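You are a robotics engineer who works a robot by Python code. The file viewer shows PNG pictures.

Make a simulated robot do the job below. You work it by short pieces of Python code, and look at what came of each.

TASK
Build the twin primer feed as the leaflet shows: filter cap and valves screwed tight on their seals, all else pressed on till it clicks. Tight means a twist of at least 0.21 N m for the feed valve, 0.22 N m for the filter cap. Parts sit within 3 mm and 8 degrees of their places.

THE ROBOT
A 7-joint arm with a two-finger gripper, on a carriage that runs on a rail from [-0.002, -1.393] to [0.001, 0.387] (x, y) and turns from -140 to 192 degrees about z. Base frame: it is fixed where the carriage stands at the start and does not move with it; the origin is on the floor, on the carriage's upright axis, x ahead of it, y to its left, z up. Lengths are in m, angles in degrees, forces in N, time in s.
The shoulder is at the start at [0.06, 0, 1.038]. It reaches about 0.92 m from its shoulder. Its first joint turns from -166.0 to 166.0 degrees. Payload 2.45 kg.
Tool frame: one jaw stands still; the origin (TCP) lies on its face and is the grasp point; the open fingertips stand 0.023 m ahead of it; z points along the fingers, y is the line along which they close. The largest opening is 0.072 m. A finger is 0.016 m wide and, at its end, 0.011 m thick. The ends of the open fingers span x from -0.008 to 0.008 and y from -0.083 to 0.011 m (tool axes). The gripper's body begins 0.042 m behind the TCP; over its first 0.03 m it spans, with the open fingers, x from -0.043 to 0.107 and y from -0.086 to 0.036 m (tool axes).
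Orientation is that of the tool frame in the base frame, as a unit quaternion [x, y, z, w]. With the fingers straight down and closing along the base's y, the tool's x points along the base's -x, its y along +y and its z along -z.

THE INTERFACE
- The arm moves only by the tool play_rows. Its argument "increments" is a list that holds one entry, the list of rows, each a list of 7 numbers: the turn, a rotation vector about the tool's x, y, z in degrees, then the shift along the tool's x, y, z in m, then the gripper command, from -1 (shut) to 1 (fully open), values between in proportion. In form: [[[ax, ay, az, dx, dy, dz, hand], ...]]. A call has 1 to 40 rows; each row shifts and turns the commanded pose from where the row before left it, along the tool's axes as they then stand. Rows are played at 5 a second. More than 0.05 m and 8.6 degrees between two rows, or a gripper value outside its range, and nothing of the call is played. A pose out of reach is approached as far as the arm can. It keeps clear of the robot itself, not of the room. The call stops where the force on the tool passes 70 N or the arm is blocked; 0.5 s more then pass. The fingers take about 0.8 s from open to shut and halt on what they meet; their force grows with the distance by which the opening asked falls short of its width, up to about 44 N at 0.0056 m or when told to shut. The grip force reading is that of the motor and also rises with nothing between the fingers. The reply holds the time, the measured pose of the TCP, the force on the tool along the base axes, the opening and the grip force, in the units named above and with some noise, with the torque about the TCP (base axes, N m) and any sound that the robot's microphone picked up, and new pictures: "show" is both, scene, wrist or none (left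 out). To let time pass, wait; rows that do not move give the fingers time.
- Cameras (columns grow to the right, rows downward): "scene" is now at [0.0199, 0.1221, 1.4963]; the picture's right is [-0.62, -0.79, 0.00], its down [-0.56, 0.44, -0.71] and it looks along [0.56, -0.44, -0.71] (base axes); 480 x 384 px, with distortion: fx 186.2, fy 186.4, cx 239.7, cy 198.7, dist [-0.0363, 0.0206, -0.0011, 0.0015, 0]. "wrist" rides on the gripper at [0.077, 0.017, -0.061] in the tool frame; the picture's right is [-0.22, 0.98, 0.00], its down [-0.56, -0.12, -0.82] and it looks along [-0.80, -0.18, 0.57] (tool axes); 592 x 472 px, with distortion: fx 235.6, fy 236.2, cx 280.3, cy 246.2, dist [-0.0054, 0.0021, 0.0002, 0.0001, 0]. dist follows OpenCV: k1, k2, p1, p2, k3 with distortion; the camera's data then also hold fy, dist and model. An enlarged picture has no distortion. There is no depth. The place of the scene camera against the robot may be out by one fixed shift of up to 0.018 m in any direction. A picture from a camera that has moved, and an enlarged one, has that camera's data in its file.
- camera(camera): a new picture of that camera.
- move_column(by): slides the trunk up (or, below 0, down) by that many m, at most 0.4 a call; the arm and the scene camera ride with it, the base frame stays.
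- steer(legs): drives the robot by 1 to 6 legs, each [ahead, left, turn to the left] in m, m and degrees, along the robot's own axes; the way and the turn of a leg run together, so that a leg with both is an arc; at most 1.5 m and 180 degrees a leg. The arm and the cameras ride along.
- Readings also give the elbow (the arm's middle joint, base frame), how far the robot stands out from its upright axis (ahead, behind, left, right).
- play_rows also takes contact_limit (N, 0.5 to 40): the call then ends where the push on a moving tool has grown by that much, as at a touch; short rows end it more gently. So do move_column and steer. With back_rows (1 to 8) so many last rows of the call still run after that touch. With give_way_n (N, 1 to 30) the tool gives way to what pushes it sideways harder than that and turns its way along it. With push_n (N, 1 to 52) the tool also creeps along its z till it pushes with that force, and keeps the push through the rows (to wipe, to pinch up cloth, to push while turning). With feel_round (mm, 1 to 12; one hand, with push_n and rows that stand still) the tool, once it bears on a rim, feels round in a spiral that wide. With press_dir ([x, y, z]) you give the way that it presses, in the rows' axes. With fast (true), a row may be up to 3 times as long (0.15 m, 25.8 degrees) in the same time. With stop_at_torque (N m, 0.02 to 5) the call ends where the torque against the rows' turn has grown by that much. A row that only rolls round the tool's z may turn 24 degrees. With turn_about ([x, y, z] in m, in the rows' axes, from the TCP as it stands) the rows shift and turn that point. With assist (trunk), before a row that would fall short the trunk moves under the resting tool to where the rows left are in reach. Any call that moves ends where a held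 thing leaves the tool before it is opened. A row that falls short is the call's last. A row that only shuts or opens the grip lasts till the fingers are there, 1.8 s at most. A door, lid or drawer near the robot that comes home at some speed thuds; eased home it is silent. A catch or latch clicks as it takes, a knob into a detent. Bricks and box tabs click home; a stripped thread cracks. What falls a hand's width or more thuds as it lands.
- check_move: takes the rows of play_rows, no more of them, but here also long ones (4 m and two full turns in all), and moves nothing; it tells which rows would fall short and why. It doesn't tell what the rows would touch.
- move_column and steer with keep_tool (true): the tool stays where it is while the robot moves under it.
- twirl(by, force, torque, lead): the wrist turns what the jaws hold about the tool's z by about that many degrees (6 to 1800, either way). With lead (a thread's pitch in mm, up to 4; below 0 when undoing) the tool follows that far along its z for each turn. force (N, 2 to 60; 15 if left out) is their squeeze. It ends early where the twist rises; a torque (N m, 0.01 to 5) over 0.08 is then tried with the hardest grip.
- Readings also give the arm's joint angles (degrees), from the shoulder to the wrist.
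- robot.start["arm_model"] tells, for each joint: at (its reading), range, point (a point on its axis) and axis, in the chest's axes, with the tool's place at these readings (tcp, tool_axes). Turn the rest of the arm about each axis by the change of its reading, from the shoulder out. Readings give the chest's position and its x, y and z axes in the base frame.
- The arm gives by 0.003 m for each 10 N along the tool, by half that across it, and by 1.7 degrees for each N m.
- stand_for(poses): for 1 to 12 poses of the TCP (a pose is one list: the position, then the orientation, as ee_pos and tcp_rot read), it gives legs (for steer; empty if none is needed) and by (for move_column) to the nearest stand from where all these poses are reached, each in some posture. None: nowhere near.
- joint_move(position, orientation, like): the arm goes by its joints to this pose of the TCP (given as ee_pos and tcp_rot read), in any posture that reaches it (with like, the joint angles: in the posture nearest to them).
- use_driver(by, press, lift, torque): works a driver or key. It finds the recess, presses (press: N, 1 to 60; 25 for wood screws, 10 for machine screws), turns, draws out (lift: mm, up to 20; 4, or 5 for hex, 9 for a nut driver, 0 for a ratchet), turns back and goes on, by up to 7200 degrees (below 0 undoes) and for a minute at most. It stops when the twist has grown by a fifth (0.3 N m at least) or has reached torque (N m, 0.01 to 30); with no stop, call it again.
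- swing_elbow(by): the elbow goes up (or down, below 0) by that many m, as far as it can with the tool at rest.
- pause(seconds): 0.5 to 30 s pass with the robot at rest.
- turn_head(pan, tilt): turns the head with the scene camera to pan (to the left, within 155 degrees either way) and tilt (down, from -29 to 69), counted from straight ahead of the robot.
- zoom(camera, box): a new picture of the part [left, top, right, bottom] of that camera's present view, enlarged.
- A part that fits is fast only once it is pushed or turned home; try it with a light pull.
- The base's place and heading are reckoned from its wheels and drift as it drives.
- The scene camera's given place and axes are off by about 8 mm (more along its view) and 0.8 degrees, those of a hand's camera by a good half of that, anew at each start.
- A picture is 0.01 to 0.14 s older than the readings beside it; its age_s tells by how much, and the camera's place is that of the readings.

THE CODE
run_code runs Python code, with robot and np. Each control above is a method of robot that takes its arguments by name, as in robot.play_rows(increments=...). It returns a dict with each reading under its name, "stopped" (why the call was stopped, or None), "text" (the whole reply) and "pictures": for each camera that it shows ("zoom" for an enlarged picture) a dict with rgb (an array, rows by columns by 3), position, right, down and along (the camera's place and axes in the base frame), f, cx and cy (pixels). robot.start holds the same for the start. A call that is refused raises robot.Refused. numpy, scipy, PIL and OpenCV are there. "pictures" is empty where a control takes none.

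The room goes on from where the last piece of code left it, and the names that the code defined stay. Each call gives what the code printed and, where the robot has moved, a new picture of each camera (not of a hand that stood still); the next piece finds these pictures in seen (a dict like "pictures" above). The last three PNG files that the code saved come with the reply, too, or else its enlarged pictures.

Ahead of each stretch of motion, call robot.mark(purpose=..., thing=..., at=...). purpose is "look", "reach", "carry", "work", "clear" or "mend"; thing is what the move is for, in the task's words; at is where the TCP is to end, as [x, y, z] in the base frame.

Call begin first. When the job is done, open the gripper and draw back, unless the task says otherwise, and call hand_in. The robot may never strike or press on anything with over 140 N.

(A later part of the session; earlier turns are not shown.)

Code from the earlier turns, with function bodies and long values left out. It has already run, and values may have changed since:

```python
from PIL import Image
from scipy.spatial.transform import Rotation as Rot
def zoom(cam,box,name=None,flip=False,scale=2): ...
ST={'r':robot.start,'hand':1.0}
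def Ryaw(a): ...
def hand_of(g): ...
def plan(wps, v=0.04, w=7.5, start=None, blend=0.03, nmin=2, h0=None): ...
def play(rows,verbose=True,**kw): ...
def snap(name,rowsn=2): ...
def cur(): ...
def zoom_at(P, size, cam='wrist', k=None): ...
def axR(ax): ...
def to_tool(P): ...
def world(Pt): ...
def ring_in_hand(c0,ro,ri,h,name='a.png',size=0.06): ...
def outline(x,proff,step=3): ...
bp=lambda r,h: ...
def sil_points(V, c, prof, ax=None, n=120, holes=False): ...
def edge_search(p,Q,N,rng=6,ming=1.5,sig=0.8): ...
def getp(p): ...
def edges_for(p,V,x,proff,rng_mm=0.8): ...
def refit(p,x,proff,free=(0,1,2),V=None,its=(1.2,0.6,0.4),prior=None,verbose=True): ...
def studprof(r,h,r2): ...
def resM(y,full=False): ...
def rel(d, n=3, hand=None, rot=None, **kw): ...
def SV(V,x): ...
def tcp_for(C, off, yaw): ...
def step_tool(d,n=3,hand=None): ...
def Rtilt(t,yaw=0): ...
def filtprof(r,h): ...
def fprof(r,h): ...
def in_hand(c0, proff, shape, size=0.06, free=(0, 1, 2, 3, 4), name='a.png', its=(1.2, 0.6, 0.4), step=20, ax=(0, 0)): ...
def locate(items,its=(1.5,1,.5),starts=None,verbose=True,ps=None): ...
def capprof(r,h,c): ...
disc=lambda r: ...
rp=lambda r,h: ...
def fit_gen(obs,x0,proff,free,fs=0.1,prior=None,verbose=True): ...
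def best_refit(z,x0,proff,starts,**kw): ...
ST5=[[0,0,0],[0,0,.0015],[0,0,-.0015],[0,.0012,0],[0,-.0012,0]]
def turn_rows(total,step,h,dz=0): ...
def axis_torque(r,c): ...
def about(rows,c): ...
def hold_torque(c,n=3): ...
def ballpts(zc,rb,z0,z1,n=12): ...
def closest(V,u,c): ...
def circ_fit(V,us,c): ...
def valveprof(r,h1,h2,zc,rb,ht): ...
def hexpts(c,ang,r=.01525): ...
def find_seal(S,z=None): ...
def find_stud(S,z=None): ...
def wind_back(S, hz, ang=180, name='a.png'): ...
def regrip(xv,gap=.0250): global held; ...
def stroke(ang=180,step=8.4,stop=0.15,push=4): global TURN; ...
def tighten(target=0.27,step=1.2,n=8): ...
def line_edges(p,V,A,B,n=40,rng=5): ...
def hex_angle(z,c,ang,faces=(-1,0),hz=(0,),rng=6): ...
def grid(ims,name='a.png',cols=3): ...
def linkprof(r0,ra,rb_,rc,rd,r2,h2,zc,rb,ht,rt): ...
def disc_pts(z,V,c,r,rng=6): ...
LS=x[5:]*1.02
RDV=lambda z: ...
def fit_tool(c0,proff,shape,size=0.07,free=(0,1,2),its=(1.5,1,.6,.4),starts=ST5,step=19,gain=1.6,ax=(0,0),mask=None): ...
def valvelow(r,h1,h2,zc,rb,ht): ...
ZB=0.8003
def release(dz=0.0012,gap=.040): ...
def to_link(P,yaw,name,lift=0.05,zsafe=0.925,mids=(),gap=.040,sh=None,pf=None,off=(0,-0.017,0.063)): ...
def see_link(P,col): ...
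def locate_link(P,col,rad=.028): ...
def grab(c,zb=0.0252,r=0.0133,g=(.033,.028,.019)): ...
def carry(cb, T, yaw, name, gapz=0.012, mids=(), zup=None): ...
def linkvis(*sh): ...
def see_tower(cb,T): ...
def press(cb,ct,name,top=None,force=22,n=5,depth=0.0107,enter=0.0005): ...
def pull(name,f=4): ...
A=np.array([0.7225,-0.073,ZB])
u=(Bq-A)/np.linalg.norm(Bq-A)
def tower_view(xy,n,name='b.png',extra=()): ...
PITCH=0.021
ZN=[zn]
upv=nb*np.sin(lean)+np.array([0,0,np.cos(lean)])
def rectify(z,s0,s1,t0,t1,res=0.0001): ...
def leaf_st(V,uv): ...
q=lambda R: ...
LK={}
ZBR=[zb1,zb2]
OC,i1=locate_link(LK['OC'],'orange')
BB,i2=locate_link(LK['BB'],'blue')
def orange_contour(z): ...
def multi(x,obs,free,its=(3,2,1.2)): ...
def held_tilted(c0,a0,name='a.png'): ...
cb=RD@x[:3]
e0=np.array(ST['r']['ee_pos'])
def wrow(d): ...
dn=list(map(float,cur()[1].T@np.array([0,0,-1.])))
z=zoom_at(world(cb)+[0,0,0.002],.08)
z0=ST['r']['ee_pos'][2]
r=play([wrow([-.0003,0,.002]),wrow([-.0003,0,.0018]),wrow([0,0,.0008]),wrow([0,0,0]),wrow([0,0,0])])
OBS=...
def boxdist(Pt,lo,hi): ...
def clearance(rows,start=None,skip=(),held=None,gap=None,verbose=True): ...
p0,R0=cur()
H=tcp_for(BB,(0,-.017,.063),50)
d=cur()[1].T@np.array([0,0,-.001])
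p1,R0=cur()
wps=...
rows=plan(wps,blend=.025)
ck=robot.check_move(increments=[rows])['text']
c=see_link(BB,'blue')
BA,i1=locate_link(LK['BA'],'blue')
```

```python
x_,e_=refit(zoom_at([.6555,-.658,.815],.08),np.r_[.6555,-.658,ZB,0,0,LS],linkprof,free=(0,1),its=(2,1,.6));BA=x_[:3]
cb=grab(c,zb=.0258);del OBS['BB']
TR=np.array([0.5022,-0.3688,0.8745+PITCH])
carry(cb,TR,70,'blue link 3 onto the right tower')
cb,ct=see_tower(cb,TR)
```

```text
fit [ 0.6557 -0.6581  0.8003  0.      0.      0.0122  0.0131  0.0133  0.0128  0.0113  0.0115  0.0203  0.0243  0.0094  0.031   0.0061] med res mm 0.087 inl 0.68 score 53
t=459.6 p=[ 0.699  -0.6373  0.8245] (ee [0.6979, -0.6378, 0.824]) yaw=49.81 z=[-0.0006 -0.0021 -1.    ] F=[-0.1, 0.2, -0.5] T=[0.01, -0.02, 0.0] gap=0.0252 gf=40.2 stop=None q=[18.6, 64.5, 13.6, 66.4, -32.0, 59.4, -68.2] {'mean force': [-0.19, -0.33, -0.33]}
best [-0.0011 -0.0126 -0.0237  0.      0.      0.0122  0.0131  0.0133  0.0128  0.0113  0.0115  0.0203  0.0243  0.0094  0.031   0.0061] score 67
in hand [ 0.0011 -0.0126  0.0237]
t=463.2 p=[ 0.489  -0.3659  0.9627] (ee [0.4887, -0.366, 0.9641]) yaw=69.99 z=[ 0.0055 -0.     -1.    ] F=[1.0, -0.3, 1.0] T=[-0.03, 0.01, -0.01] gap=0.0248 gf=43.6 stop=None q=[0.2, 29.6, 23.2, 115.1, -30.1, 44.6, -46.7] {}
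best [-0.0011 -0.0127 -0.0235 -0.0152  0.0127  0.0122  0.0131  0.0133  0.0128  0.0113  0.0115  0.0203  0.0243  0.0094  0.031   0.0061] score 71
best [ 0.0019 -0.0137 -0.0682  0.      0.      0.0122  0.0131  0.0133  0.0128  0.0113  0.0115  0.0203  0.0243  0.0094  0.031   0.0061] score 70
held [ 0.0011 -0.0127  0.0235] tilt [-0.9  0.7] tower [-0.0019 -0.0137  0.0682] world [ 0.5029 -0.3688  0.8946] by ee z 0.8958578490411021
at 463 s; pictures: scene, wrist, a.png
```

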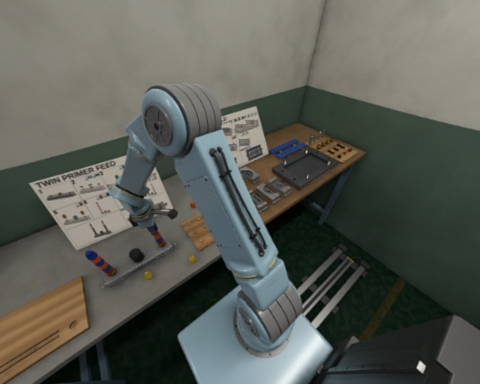

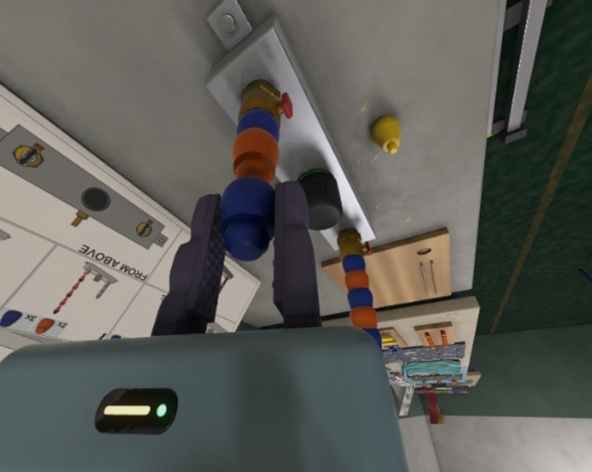

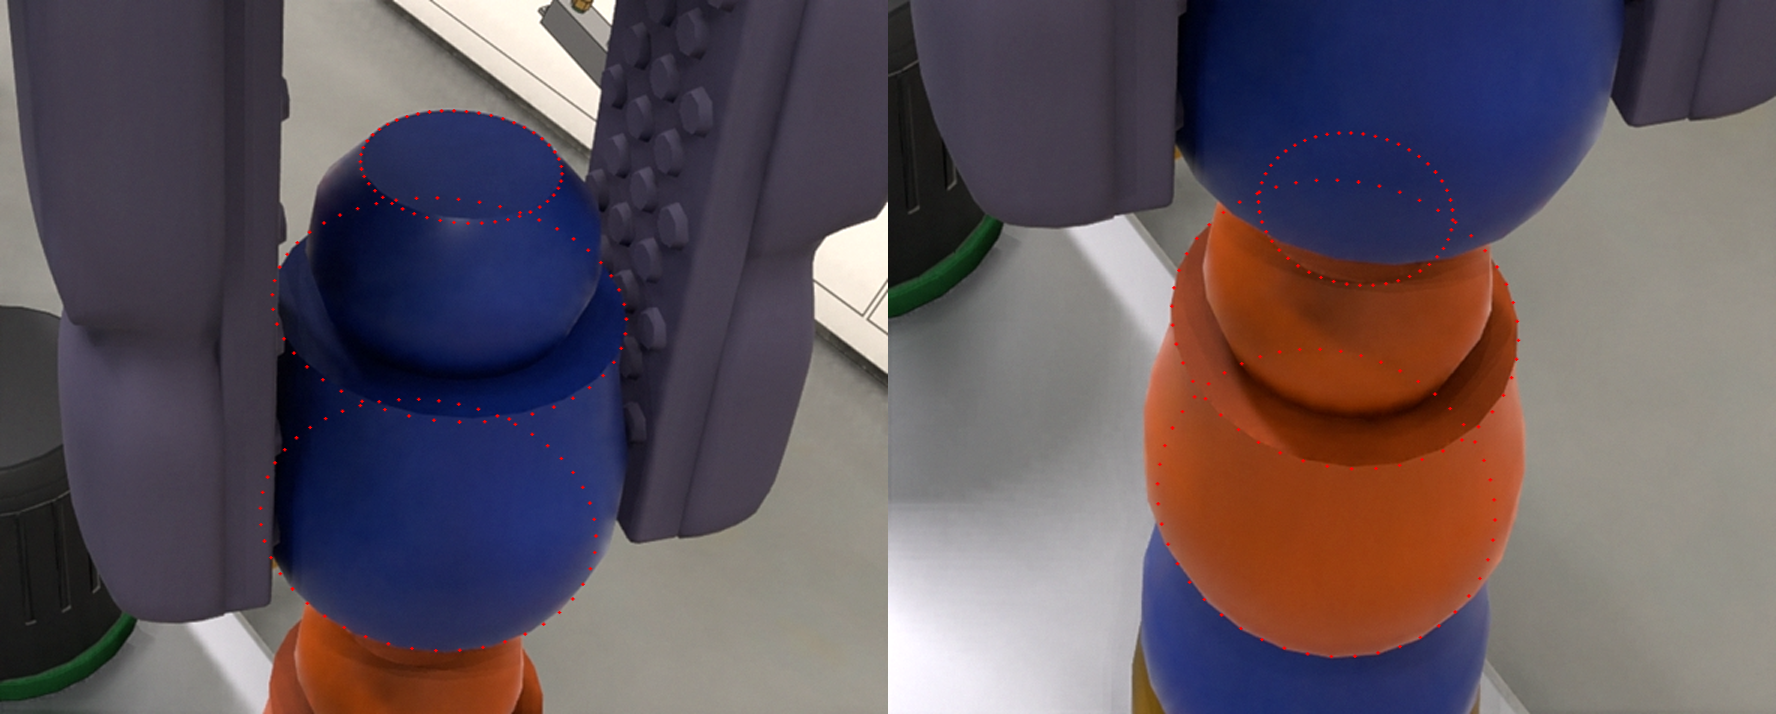

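```python
r=press(cb,ct,'blue link 3 of the right tower',depth=.0100)
if r.get('heard'): pull('blue link 3 of the right tower',f=4.5)
z=zoom_at(world([0,-.012,.025]),.07);Image.fromarray(z['rgb'][::-1,::-1]).resize((888,708)).save('a.png')
```

```text
t=464.2 p=[ 0.4906 -0.3633  0.9495] (ee [0.491, -0.3629, 0.9493]) yaw=69.96 z=[ 0.0079 -0.0023 -1.    ] F=[0.6, -1.4, 1.1] T=[-0.03, 0.01, -0.03] gap=0.0248 gf=43.0 stop=None q=[-1.0, 31.4, 22.3, 115.2, -30.7, 42.5, -44.7] {}
t=465.7 p=[ 0.4901 -0.3632  0.9395] (ee [0.4904, -0.3627, 0.9406]) yaw=70.20 z=[ 0.0166  0.0014 -0.9999] F=[2.6, -0.6, 13.2] T=[-0.08, -0.17, -0.09] gap=0.0248 gf=43.1 stop=None q=[-1.6, 32.2, 21.6, 115.9, -31.1, 40.2, -43.4] {'mean force': [1.29, -2.26, 14.04], 'heard': 'snap'}
sunk 0.023499999999999965 expected 0.023752176720864826 heard snap
t=466.7 p=[ 0.4903 -0.3636  0.9407] (ee [0.4909, -0.363, 0.9409]) yaw=70.32 z=[ 0.0043  0.0022 -1.    ] F=[-0.1, -0.9, -5.3] T=[0.05, 0.02, 0.04] gap=0.0248 gf=43.1 stop=None q=[-1.0, 32.4, 22.1, 115.6, -30.8, 41.0, -44.4] {'mean force': [0.37, -0.92, -5.33]}
pull [0.37, -0.92, -5.33] rise 0.00029999999999996696 heard None
at 467 s; pictures: scene, wrist, a.png
```

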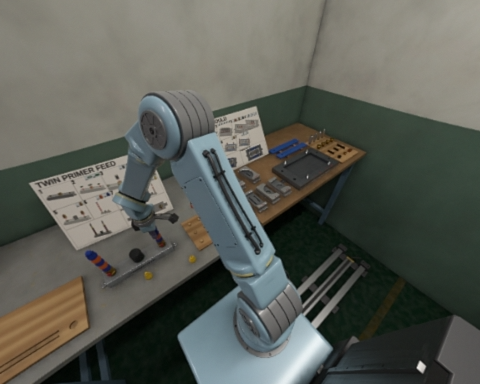

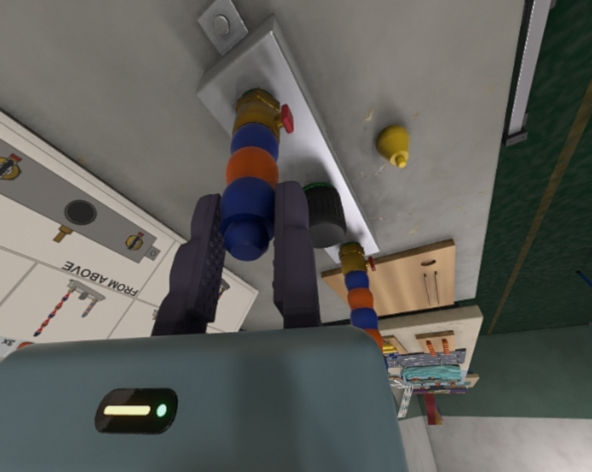

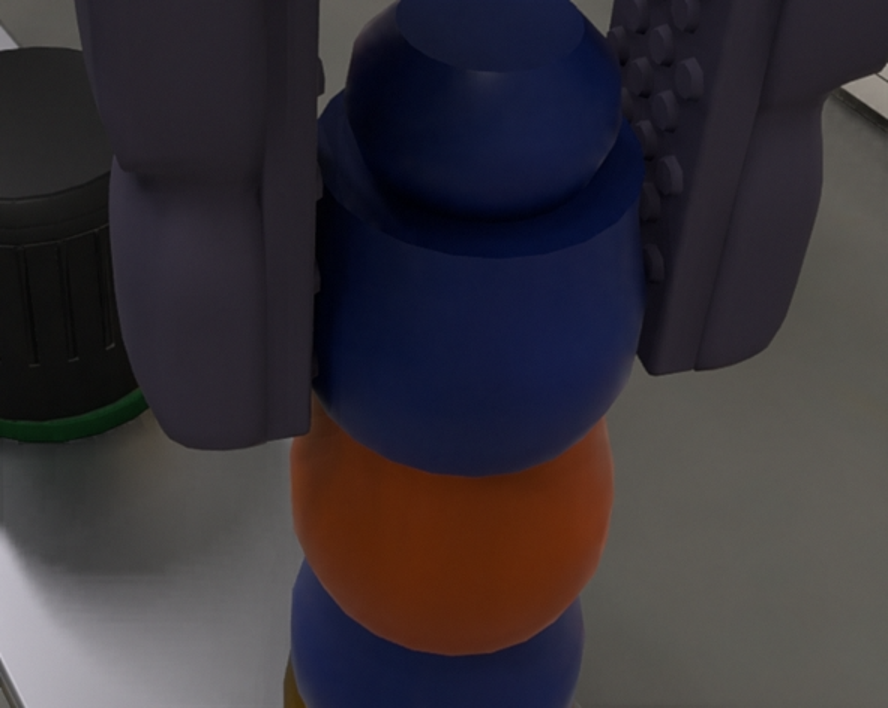

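```python
OBS['towerR'][3]=.9475
robot.mark(purpose='clear',thing='blue link 3 of the right tower',at=list(map(float,cur()[0]+[-.004,0,.05])))
release(dz=.0015)
to_link(OC,88,'orange link 4 for the right tower',zsafe=.93)
c=see_link(OC,'orange')
o=clearance(step_tool([0,0,.038],4),skip=('OC',))
```

```text
t=467.6 p=[ 0.4862 -0.3601  0.9412] (ee [0.4881, -0.3607, 0.9416]) yaw=70.37 z=[ 0.0053  0.0024 -1.    ] F=[0.6, 0.2, 0.2] T=[-0.01, -0.02, -0.04] gap=0.0382 gf=0.2 stop=None q=[-1.4, 32.1, 22.1, 116.1, -30.7, 40.7, -43.9] {}
t=470.6 p=[ 0.6261 -0.581   0.8637] (ee [0.6272, -0.5794, 0.8638]) yaw=87.78 z=[-0.0005 -0.0037 -1.    ] F=[-0.4, 0.1, -0.8] T=[0.01, -0.02, -0.02] gap=0.04 gf=0.1 stop=None q=[21.3, 52.4, 21.7, 90.0, -38.9, 49.8, -89.1] {}
best [ 0.0024 -0.0163 -0.0628  0.      0.      0.0122  0.0131  0.0133  0.0128  0.0113  0.0115  0.0203  0.0243  0.0094  0.031   0.0061] score 75
tool [-0.0024 -0.0163  0.0628] world [ 0.6424 -0.5795  0.8009] by ee z 0.8010463285016264
clear: [('brush1', 'body', 0.0222, 3), ('brush2', 'body', 0.0281, 3), ('BA', 'body', 0.0315, 3), ('leaflet', 'body', 0.0477, 3), ('brush1', 'wrist', 0.0523, 3), ('BA', 'moving', 0.0544, 3), ('BA', 'fixed', 0.0615, 3)]
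at 471 s; pictures: scene, wrist, a.png
```

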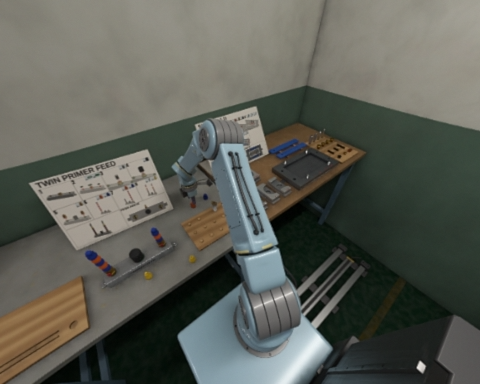

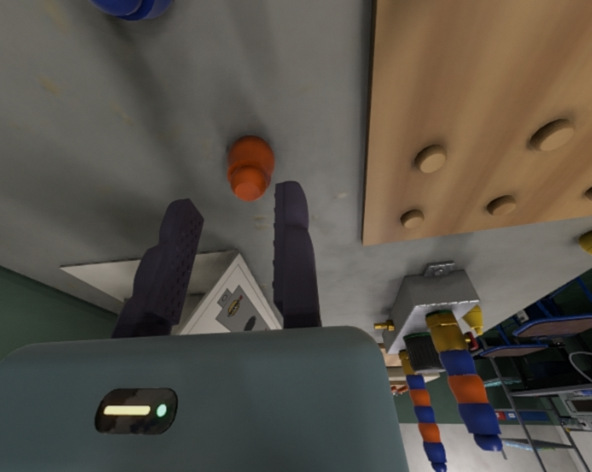

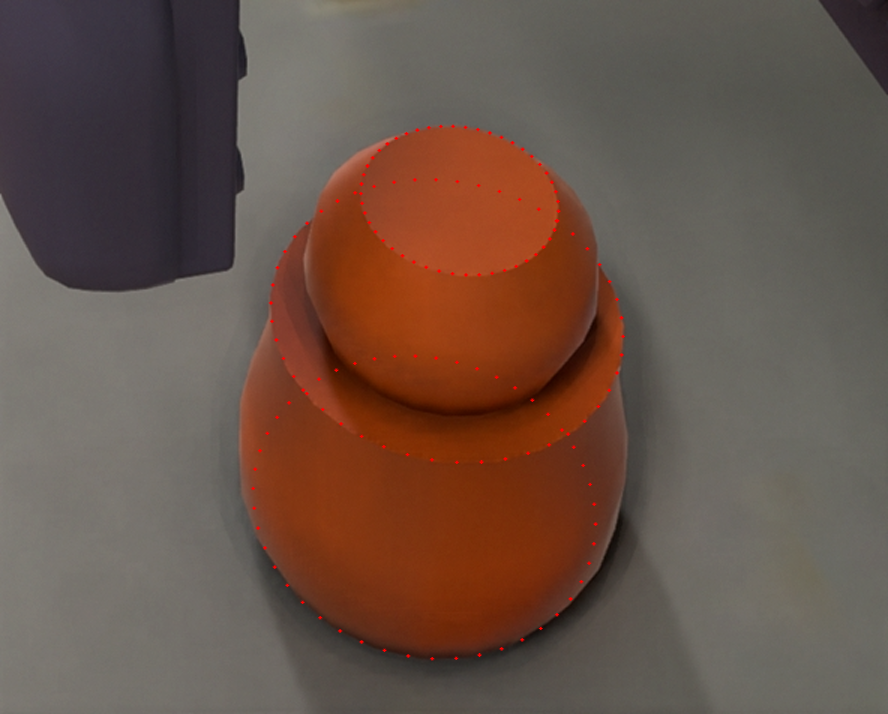

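```python
tower_view([0.5025,-0.3688],3)
cb=grab(c,zb=.026);del OBS['OC']
TR=np.array([0.5025,-0.3688,0.8745+2*PITCH])
carry(cb,TR,85,'orange link 4 onto the right tower')
cb,ct=see_tower(cb,TR)
```

```text
t=473.2 p=[ 0.6298 -0.5773  0.8249] (ee [0.6302, -0.5781, 0.8265]) yaw=87.80 z=[-0.0032 -0.0055 -1.    ] F=[0.2, 0.5, 0.1] T=[0.04, 0.02, -0.01] gap=0.0241 gf=42.7 stop=None q=[20.0, 56.4, 20.3, 89.0, -39.4, 46.2, -86.8] {'mean force': [-0.01, -0.04, 0.23]}
best [-0.0011 -0.0124 -0.0252  0.      0.      0.0122  0.0131  0.0133  0.0128  0.0113  0.0115  0.0203  0.0243  0.0094  0.031   0.0061] score 70
in hand [ 0.0011 -0.0124  0.0252]
t=476.0 p=[ 0.4881 -0.3666  0.9886] (ee [0.4886, -0.3664, 0.9875]) yaw=85.25 z=[ 0.0036  0.0043 -1.    ] F=[-0.8, -0.4, -0.2] T=[0.01, 0.02, -0.02] gap=0.0241 gf=42.5 stop=None q=[3.7, 27.8, 27.6, 114.0, -31.4, 49.1, -63.2] {}
best [-0.0012 -0.0123 -0.0249 -0.0154  0.0106  0.0122  0.0131  0.0133  0.0128  0.0113  0.0115  0.0203  0.0243  0.0094  0.031   0.0061] score 66
best [-0.0004 -0.0137 -0.0705  0.      0.      0.0122  0.0131  0.0133  0.0128  0.0113  0.0115  0.0203  0.0243  0.0094  0.031   0.0061] score 71
held [ 0.0012 -0.0123  0.0249] tilt [-0.9  0.6] tower [ 0.0004 -0.0137  0.0705] world [ 0.5019 -0.3678  0.9182] by ee z 0.9170006048145207
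at 476 s; pictures: scene, wrist, b.png, a.png
```

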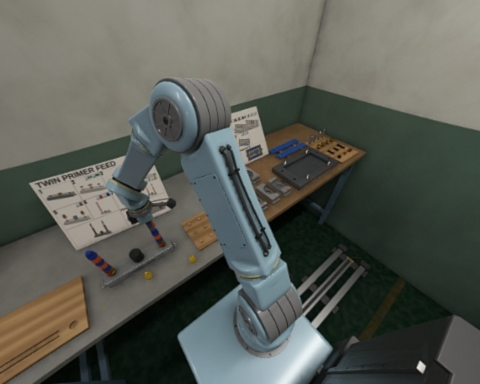

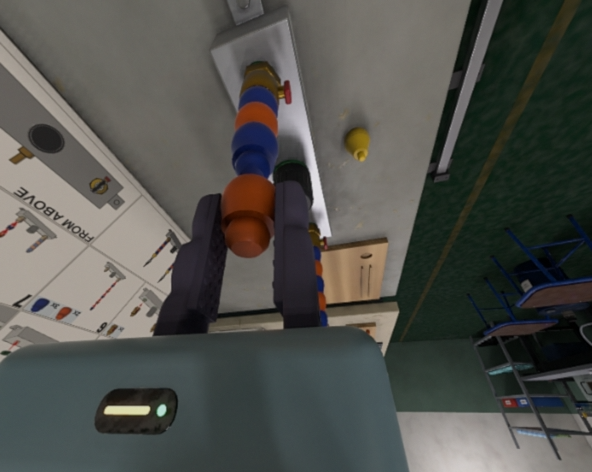

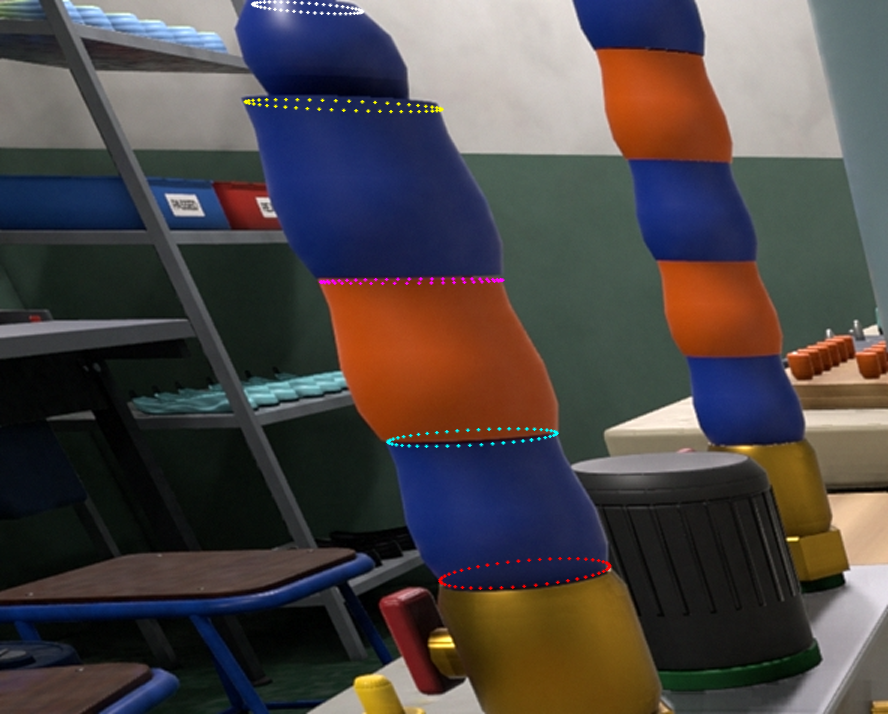

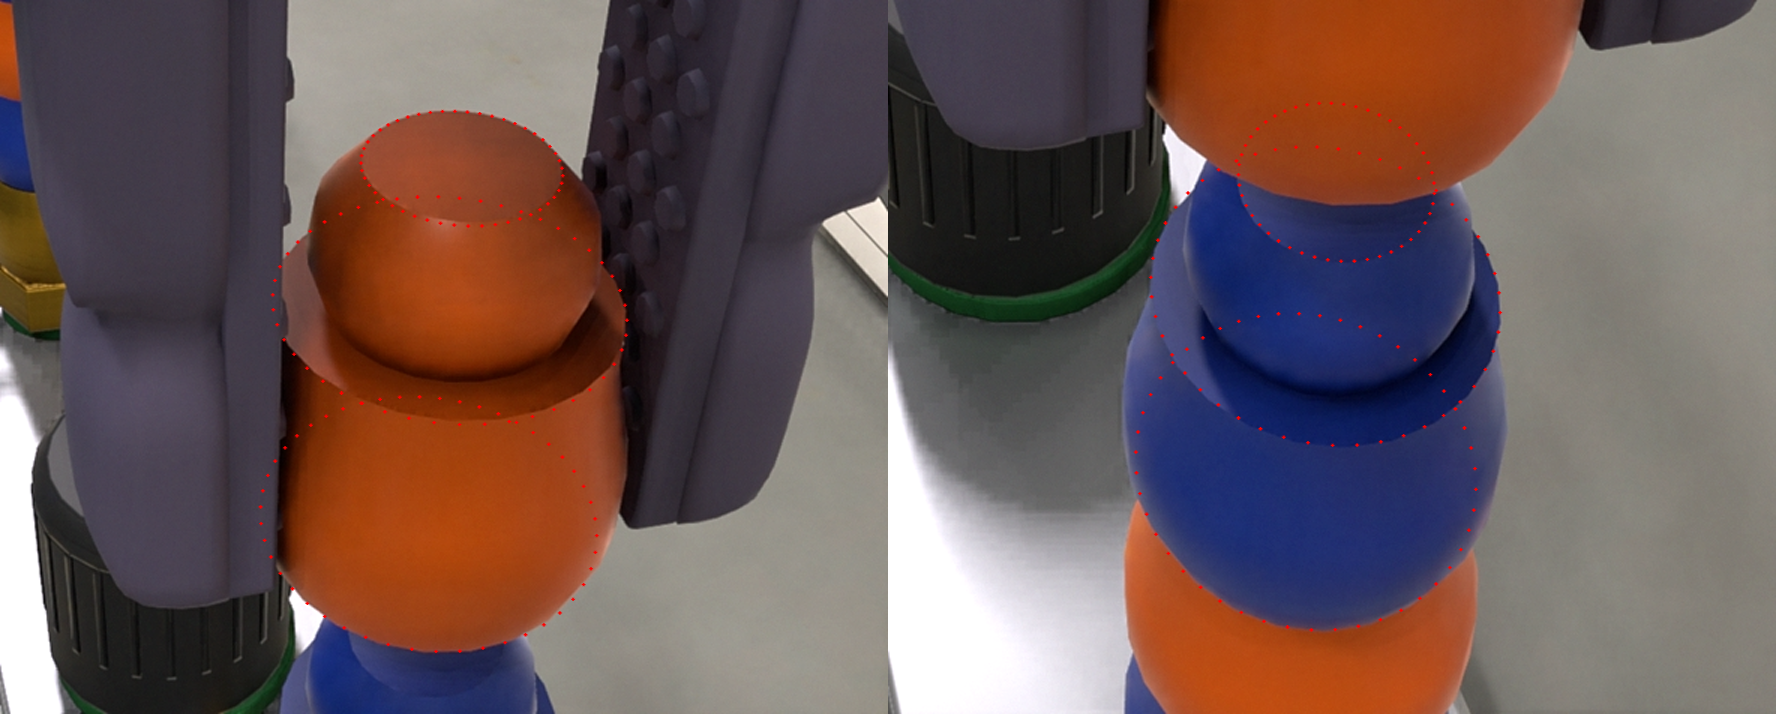

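```python
r=press(cb,ct,'orange link 4 of the right tower',depth=.0100)
if r.get('heard'): pull('orange link 4 of the right tower',f=4)
z=zoom_at(world([0,-.012,.025]),.07);Image.fromarray(z['rgb'][::-1,::-1]).resize((888,708)).save('a.png')
```

```text
t=477.0 p=[ 0.4903 -0.3665  0.9724] (ee [0.4917, -0.3663, 0.9724]) yaw=85.37 z=[ 0.0054  0.0051 -1.    ] F=[-0.7, 0.8, 0.2] T=[0.02, 0.0, 0.0] gap=0.0241 gf=42.4 stop=None q=[3.1, 29.6, 26.7, 114.3, -32.0, 46.7, -61.8] {}
t=478.3 p=[ 0.4926 -0.3671  0.9635] (ee [0.4913, -0.3661, 0.962]) yaw=85.28 z=[ 0.0106  0.0035 -0.9999] F=[-0.2, 0.0, 11.7] T=[-0.01, -0.1, 0.01] gap=0.0241 gf=42.5 stop=None q=[2.3, 30.5, 25.9, 114.9, -32.5, 44.7, -60.1] {'mean force': [-0.26, 0.44, 13.41], 'heard': 'snap'}
sunk 0.025500000000000078 expected 0.02462203482466295 heard snap
t=479.3 p=[ 0.4908 -0.3665  0.9629] (ee [0.4915, -0.3662, 0.9621]) yaw=85.19 z=[ 0.0044  0.0043 -1.    ] F=[-0.1, -0.5, -0.5] T=[-0.02, -0.01, 0.01] gap=0.0241 gf=42.5 stop=None q=[2.5, 30.5, 26.0, 114.7, -32.4, 45.1, -60.5] {'mean force': [0.12, 0.83, -0.19]}
pull [0.12, 0.83, -0.19] rise 9.999999999998899e-05 heard None
at 479 s; pictures: scene, wrist, a.png
```

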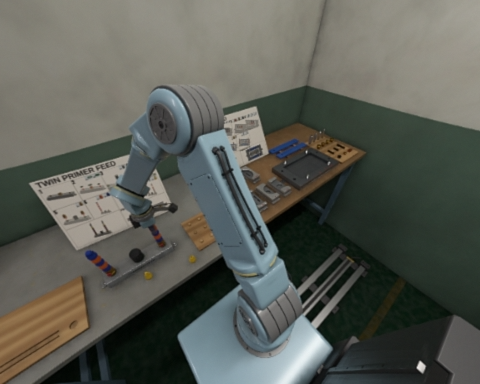

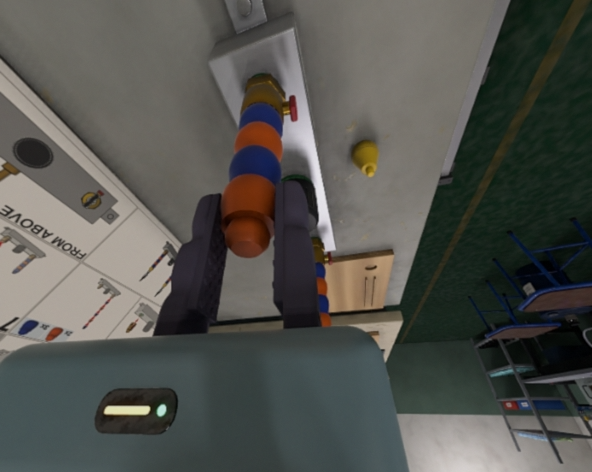

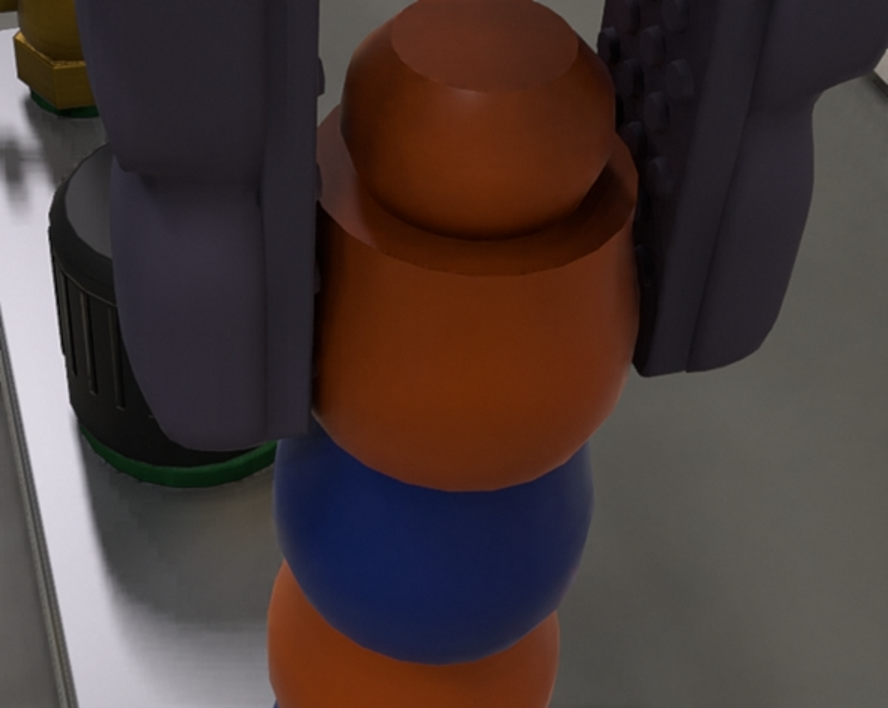

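```python
h=ST['hand'];z0=ST['r']['ee_pos'][2]
r=play([[0,0,0,0,0,-0.0016,h],[0,0,0,0,0,0,h],[0,0,0,0,0,0,h]]);print('rise',r['ee_pos'][2]-z0)
assert r['mean force'][2]<-2 and r['ee_pos'][2]-z0<.0008
OBS['towerR'][3]=.9685
robot.mark(purpose='clear',thing='orange link 4 of the right tower',at=list(map(float,cur()[0]+[-.004,0,.05])))
release(dz=.0012)
to_link(BA,88,'blue link 5 for the right tower',zsafe=.935)
c=see_link(BA,'blue')
o=clearance(step_tool([0,0,.038],4),skip=('BA',))
```

```text
t=480.0 p=[ 0.4917 -0.3666  0.9631] (ee [0.4916, -0.3662, 0.9622]) yaw=85.31 z=[ 0.003  0.003 -1.   ] F=[-0.3, 0.1, -5.9] T=[0.0, 0.02, 0.0] gap=0.0241 gf=42.3 stop=None q=[2.6, 30.5, 26.1, 114.6, -32.3, 45.4, -60.7] {'mean force': [-0.15, 0.6, -5.32]}
rise 0.00010000000000010001
t=480.7 p=[ 0.4882 -0.366   0.9643] (ee [0.4865, -0.3662, 0.9633]) yaw=85.25 z=[ 0.0045  0.0036 -1.    ] F=[0.0, -0.1, -0.4] T=[0.0, 0.01, 0.02] gap=0.0383 gf=0.1 stop=None q=[2.6, 30.0, 26.2, 115.3, -32.1, 45.0, -60.4] {}
t=484.0 p=[ 0.6385 -0.6571  0.8618] (ee [0.638, -0.6579, 0.8618]) yaw=87.63 z=[-0.0029  0.0002 -1.    ] F=[0.1, -1.2, -0.5] T=[0.0, 0.0, 0.02] gap=0.0405 gf=0.2 stop=None q=[27.1, 55.2, 20.6, 83.1, -37.8, 53.8, -100.1] {}
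best [ 0.0036 -0.0181 -0.0635  0.      0.      0.0122  0.0131  0.0133  0.0128  0.0113  0.0115  0.0203  0.0243  0.0094  0.031   0.0061] score 51
tool [-0.0036 -0.0181  0.0635] world [ 0.6565 -0.6543  0.7982] by ee z 0.7982584683836165
clear: [('brush2', 'body', 0.0363, 3), ('brush1', 'body', 0.0377, 3), ('brush1', 'wrist', 0.0386, 3), ('brush2', 'wrist', 0.0509, 3), ('brush1', 'fixed', 0.0595, 3), ('brush2', 'fixed', 0.072, 3), ('brush1', 'moving', 0.1135, 3)]
at 484 s; pictures: scene, wrist, a.png
```

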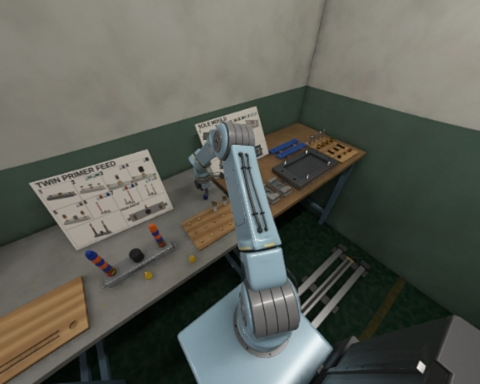

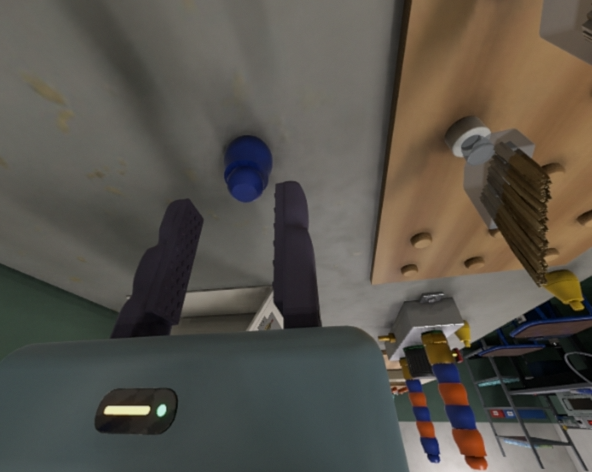

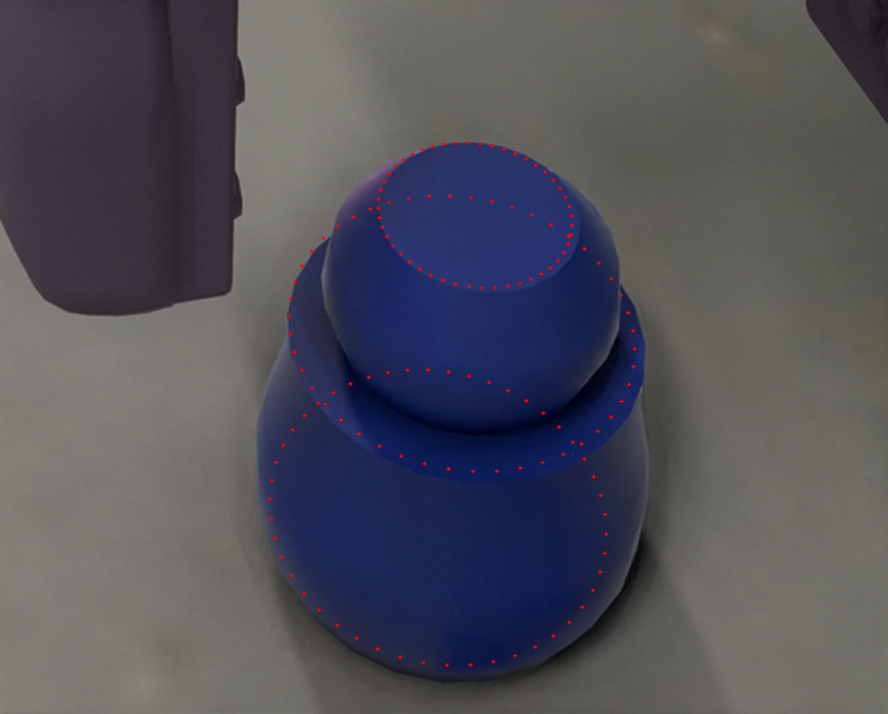

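```python
c,x_,im=fit_tool(to_tool(BA),linkprof,LS,size=.06,starts=ST5,its=(2,1.2,.6,.4),gain=1.3);print(c,world(c));grid([im])
snap('s21',3)
zb=zoom('wrist',[400,100,592,300]);ZBR.append(zb);Image.fromarray((zb['rgb'][::-1,::-1]*1.3).clip(0,255).astype(np.uint8)).resize((zb['rgb'].shape[1]*2,zb['rgb'].shape[0]*2),Image.BICUBIC).save('b.png')
ZN2=[zoom_at([.387,-.44,.817],.06)]
```

```text
best [ 0.0009 -0.0173 -0.0607  0.      0.      0.0122  0.0131  0.0133  0.0128  0.0113  0.0115  0.0203  0.0243  0.0094  0.031   0.0061] score 76
[-0.0009 -0.0173  0.0607] [ 0.6556 -0.657   0.801 ]
at 484 s; pictures: a.png, b.png
```

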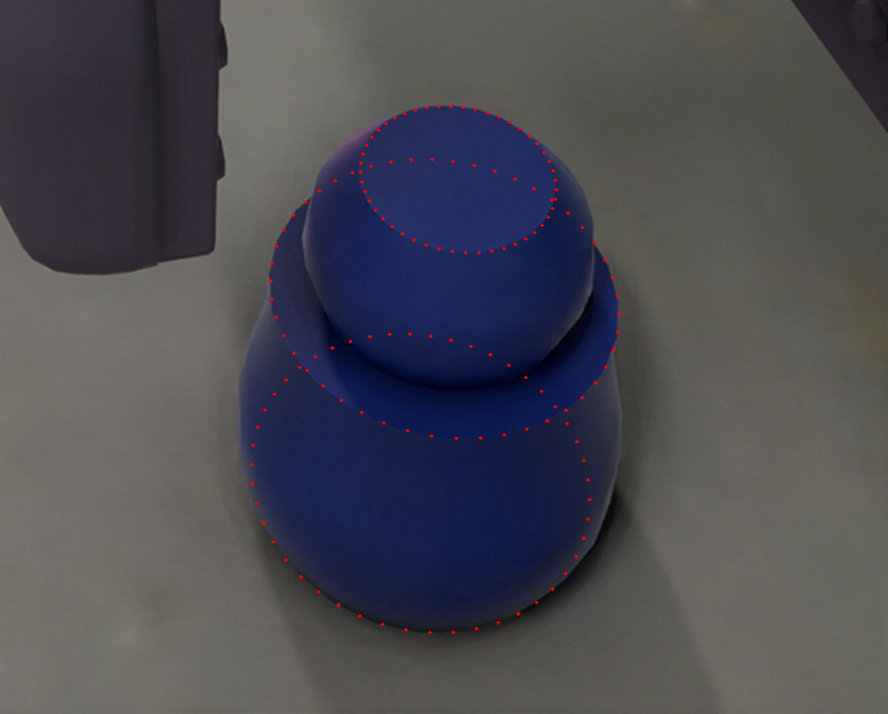

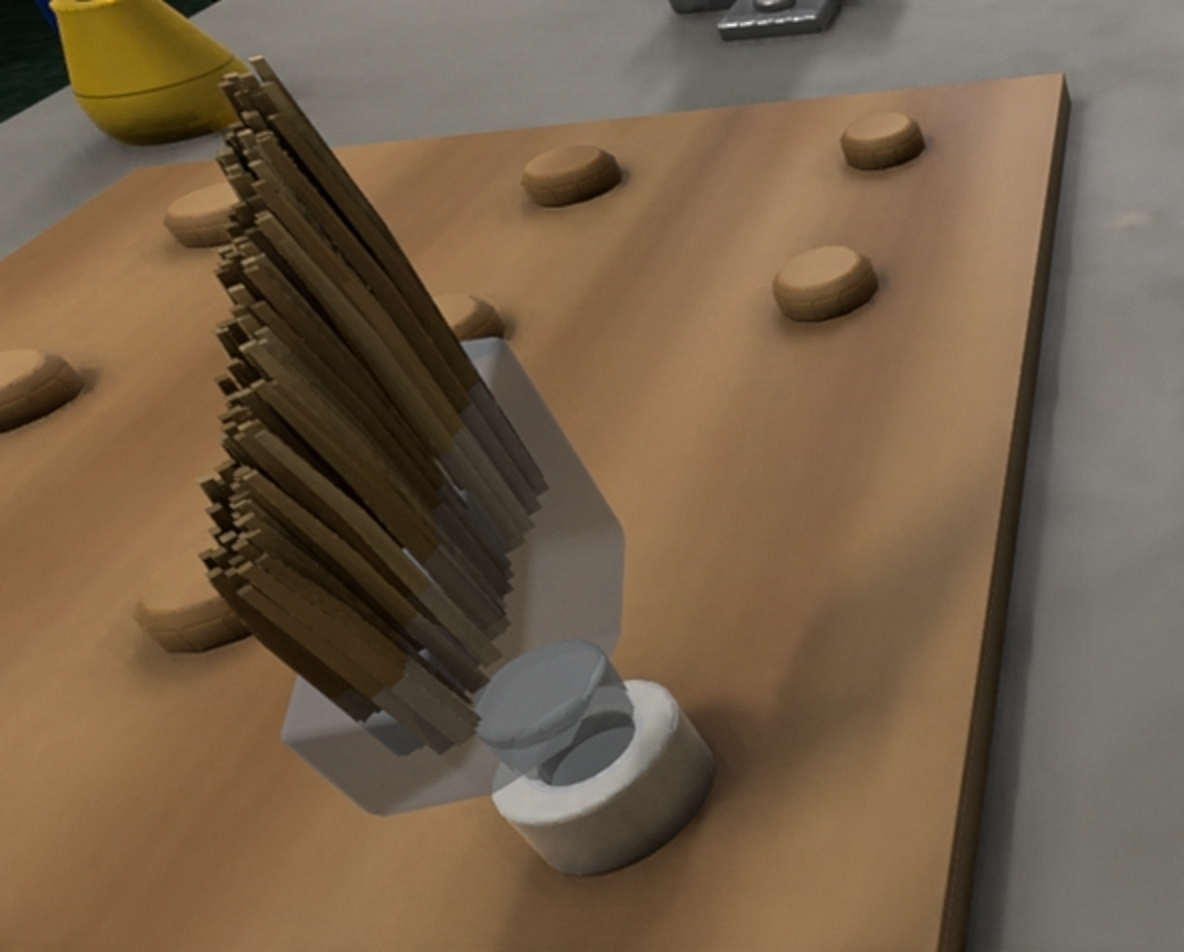

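```python
cb=grab(c,zb=.0258);del OBS['BA']
ZBR.append(zoom('wrist',[410,130,592,320]))
TR=np.array([0.5025,-0.3685,0.8747+3*PITCH])
carry(cb,TR,50,'blue link 5 onto the right tower')
cb,ct=see_tower(cb,TR)
```

```text
t=486.6 p=[ 0.6402 -0.6576  0.8269] (ee [0.6405, -0.6581, 0.8284]) yaw=87.67 z=[-0.0039  0.0006 -1.    ] F=[0.1, 0.4, -0.1] T=[0.01, 0.0, 0.01] gap=0.0245 gf=42.4 stop=None q=[26.5, 58.7, 19.8, 82.1, -38.0, 50.9, -98.6] {'mean force': [0.03, -0.08, -0.16]}
best [ 0.0005 -0.0122 -0.0271  0.      0.      0.0122  0.0131  0.0133  0.0128  0.0113  0.0115  0.0203  0.0243  0.0094  0.031   0.0061] score 61
in hand [-0.0005 -0.0122  0.0271]
t=489.9 p=[ 0.4917 -0.3608  1.0087] (ee [0.4909, -0.3597, 1.007]) yaw=50.25 z=[ 0.0026  0.0008 -1.    ] F=[-0.8, 0.1, -0.6] T=[-0.01, 0.0, -0.02] gap=0.0245 gf=41.7 stop=None q=[-3.9, 25.1, 18.5, 111.6, -24.9, 52.3, -35.5] {}
best [ 0.0005 -0.0124 -0.027  -0.005   0.0161  0.0122  0.0131  0.0133  0.0128  0.0113  0.0115  0.0203  0.0243  0.0094  0.031   0.0061] score 66
best [ 0.0016 -0.0147 -0.0705  0.      0.      0.0122  0.0131  0.0133  0.0128  0.0113  0.0115  0.0203  0.0243  0.0094  0.031   0.0061] score 70
held [-0.0005 -0.0124  0.027 ] tilt [-0.3  0.9] tower [-0.0016 -0.0147  0.0705] world [ 0.5042 -0.3689  0.9382] by ee z 0.9365176704938715
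at 490 s; pictures: scene, wrist, a.png
```

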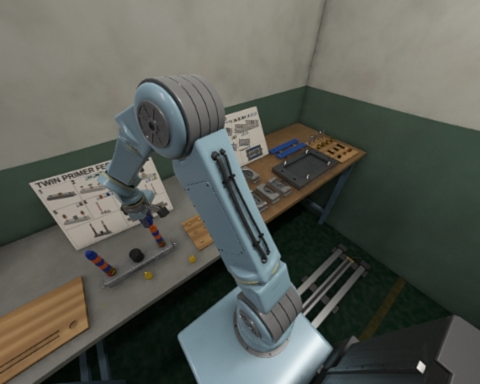

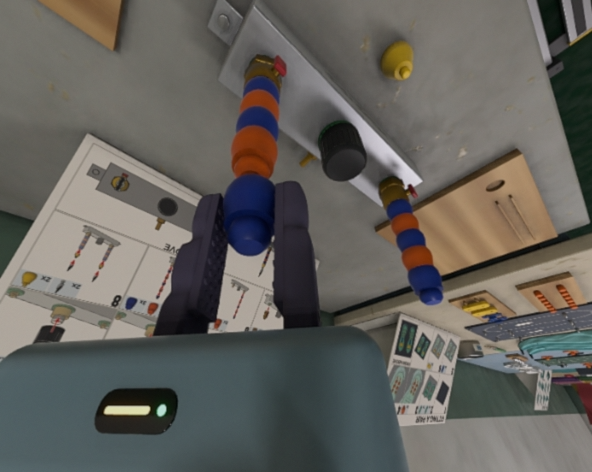

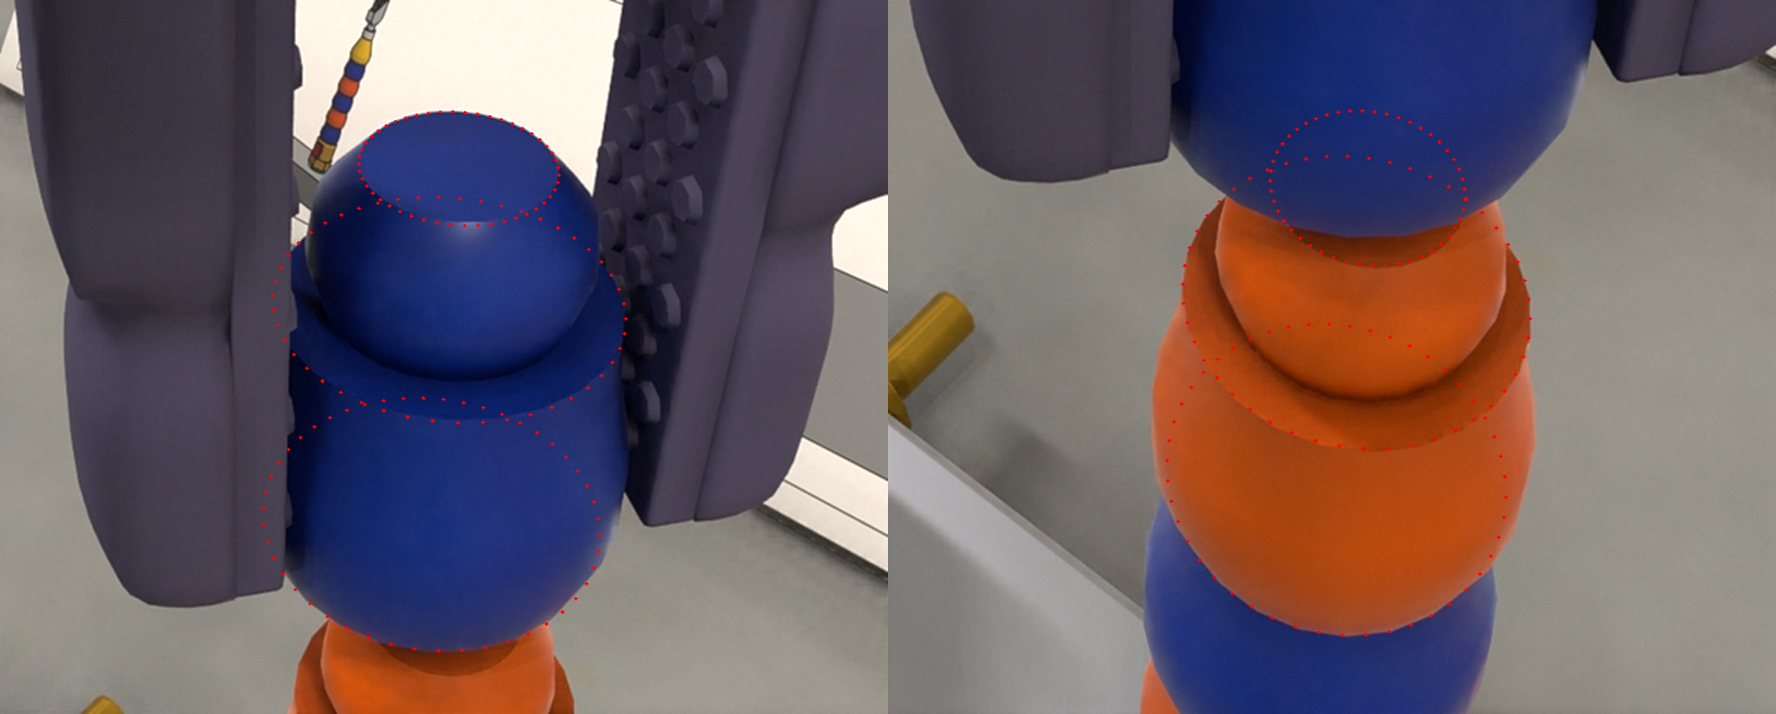

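```python
ZN.append(zoom_at([0.431,-0.277,0.817],.06))
r=press(cb,ct,'blue link 5 of the right tower',depth=.0100)
if r.get('heard'): pull('blue link 5 of the right tower',f=4.5)
z=zoom_at(world([0,-.012,.025]),.07);Image.fromarray(z['rgb'][::-1,::-1]).resize((888,708)).save('a.png')
ZN.append(zoom_at([0.431,-0.277,0.817],.06))
grid([zz['rgb'][::-1,::-1] for zz in ZN+ZN2],'b.png',3)
```

```text
t=490.7 p=[ 0.4962 -0.3608  0.9956] (ee [0.4948, -0.3616, 0.996]) yaw=50.29 z=[ 0.0011 -0.0022 -1.    ] F=[-0.4, -0.8, -0.6] T=[-0.04, 0.01, 0.03] gap=0.0245 gf=42.2 stop=None q=[-4.1, 26.6, 18.0, 111.8, -25.1, 50.4, -34.7] {}
t=492.0 p=[ 0.4959 -0.3614  0.9857] (ee [0.4942, -0.3629, 0.9861]) yaw=50.26 z=[ 0.008 -0.001 -1.   ] F=[0.4, -0.2, 11.1] T=[-0.05, -0.09, -0.04] gap=0.0245 gf=41.9 stop=None q=[-4.5, 27.4, 17.5, 112.6, -25.2, 48.2, -33.3] {'mean force': [-0.26, -0.15, 13.96], 'heard': 'snap'}
sunk 0.02089999999999992 expected 0.02249364330359177 heard snap
t=493.1 p=[ 0.4944 -0.3611  0.9861] (ee [0.4943, -0.3629, 0.9861]) yaw=50.21 z=[ 0.0038 -0.0016 -1.    ] F=[0.6, 0.0, -0.5] T=[-0.04, -0.06, 0.02] gap=0.0245 gf=43.0 stop=None q=[-4.4, 27.4, 17.6, 112.5, -25.1, 48.5, -33.6] {'mean force': [0.29, -0.14, 0.08]}
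pull [0.29, -0.14, 0.08] rise 0.0 heard None
at 493 s; pictures: scene, wrist, a.png, b.png
```

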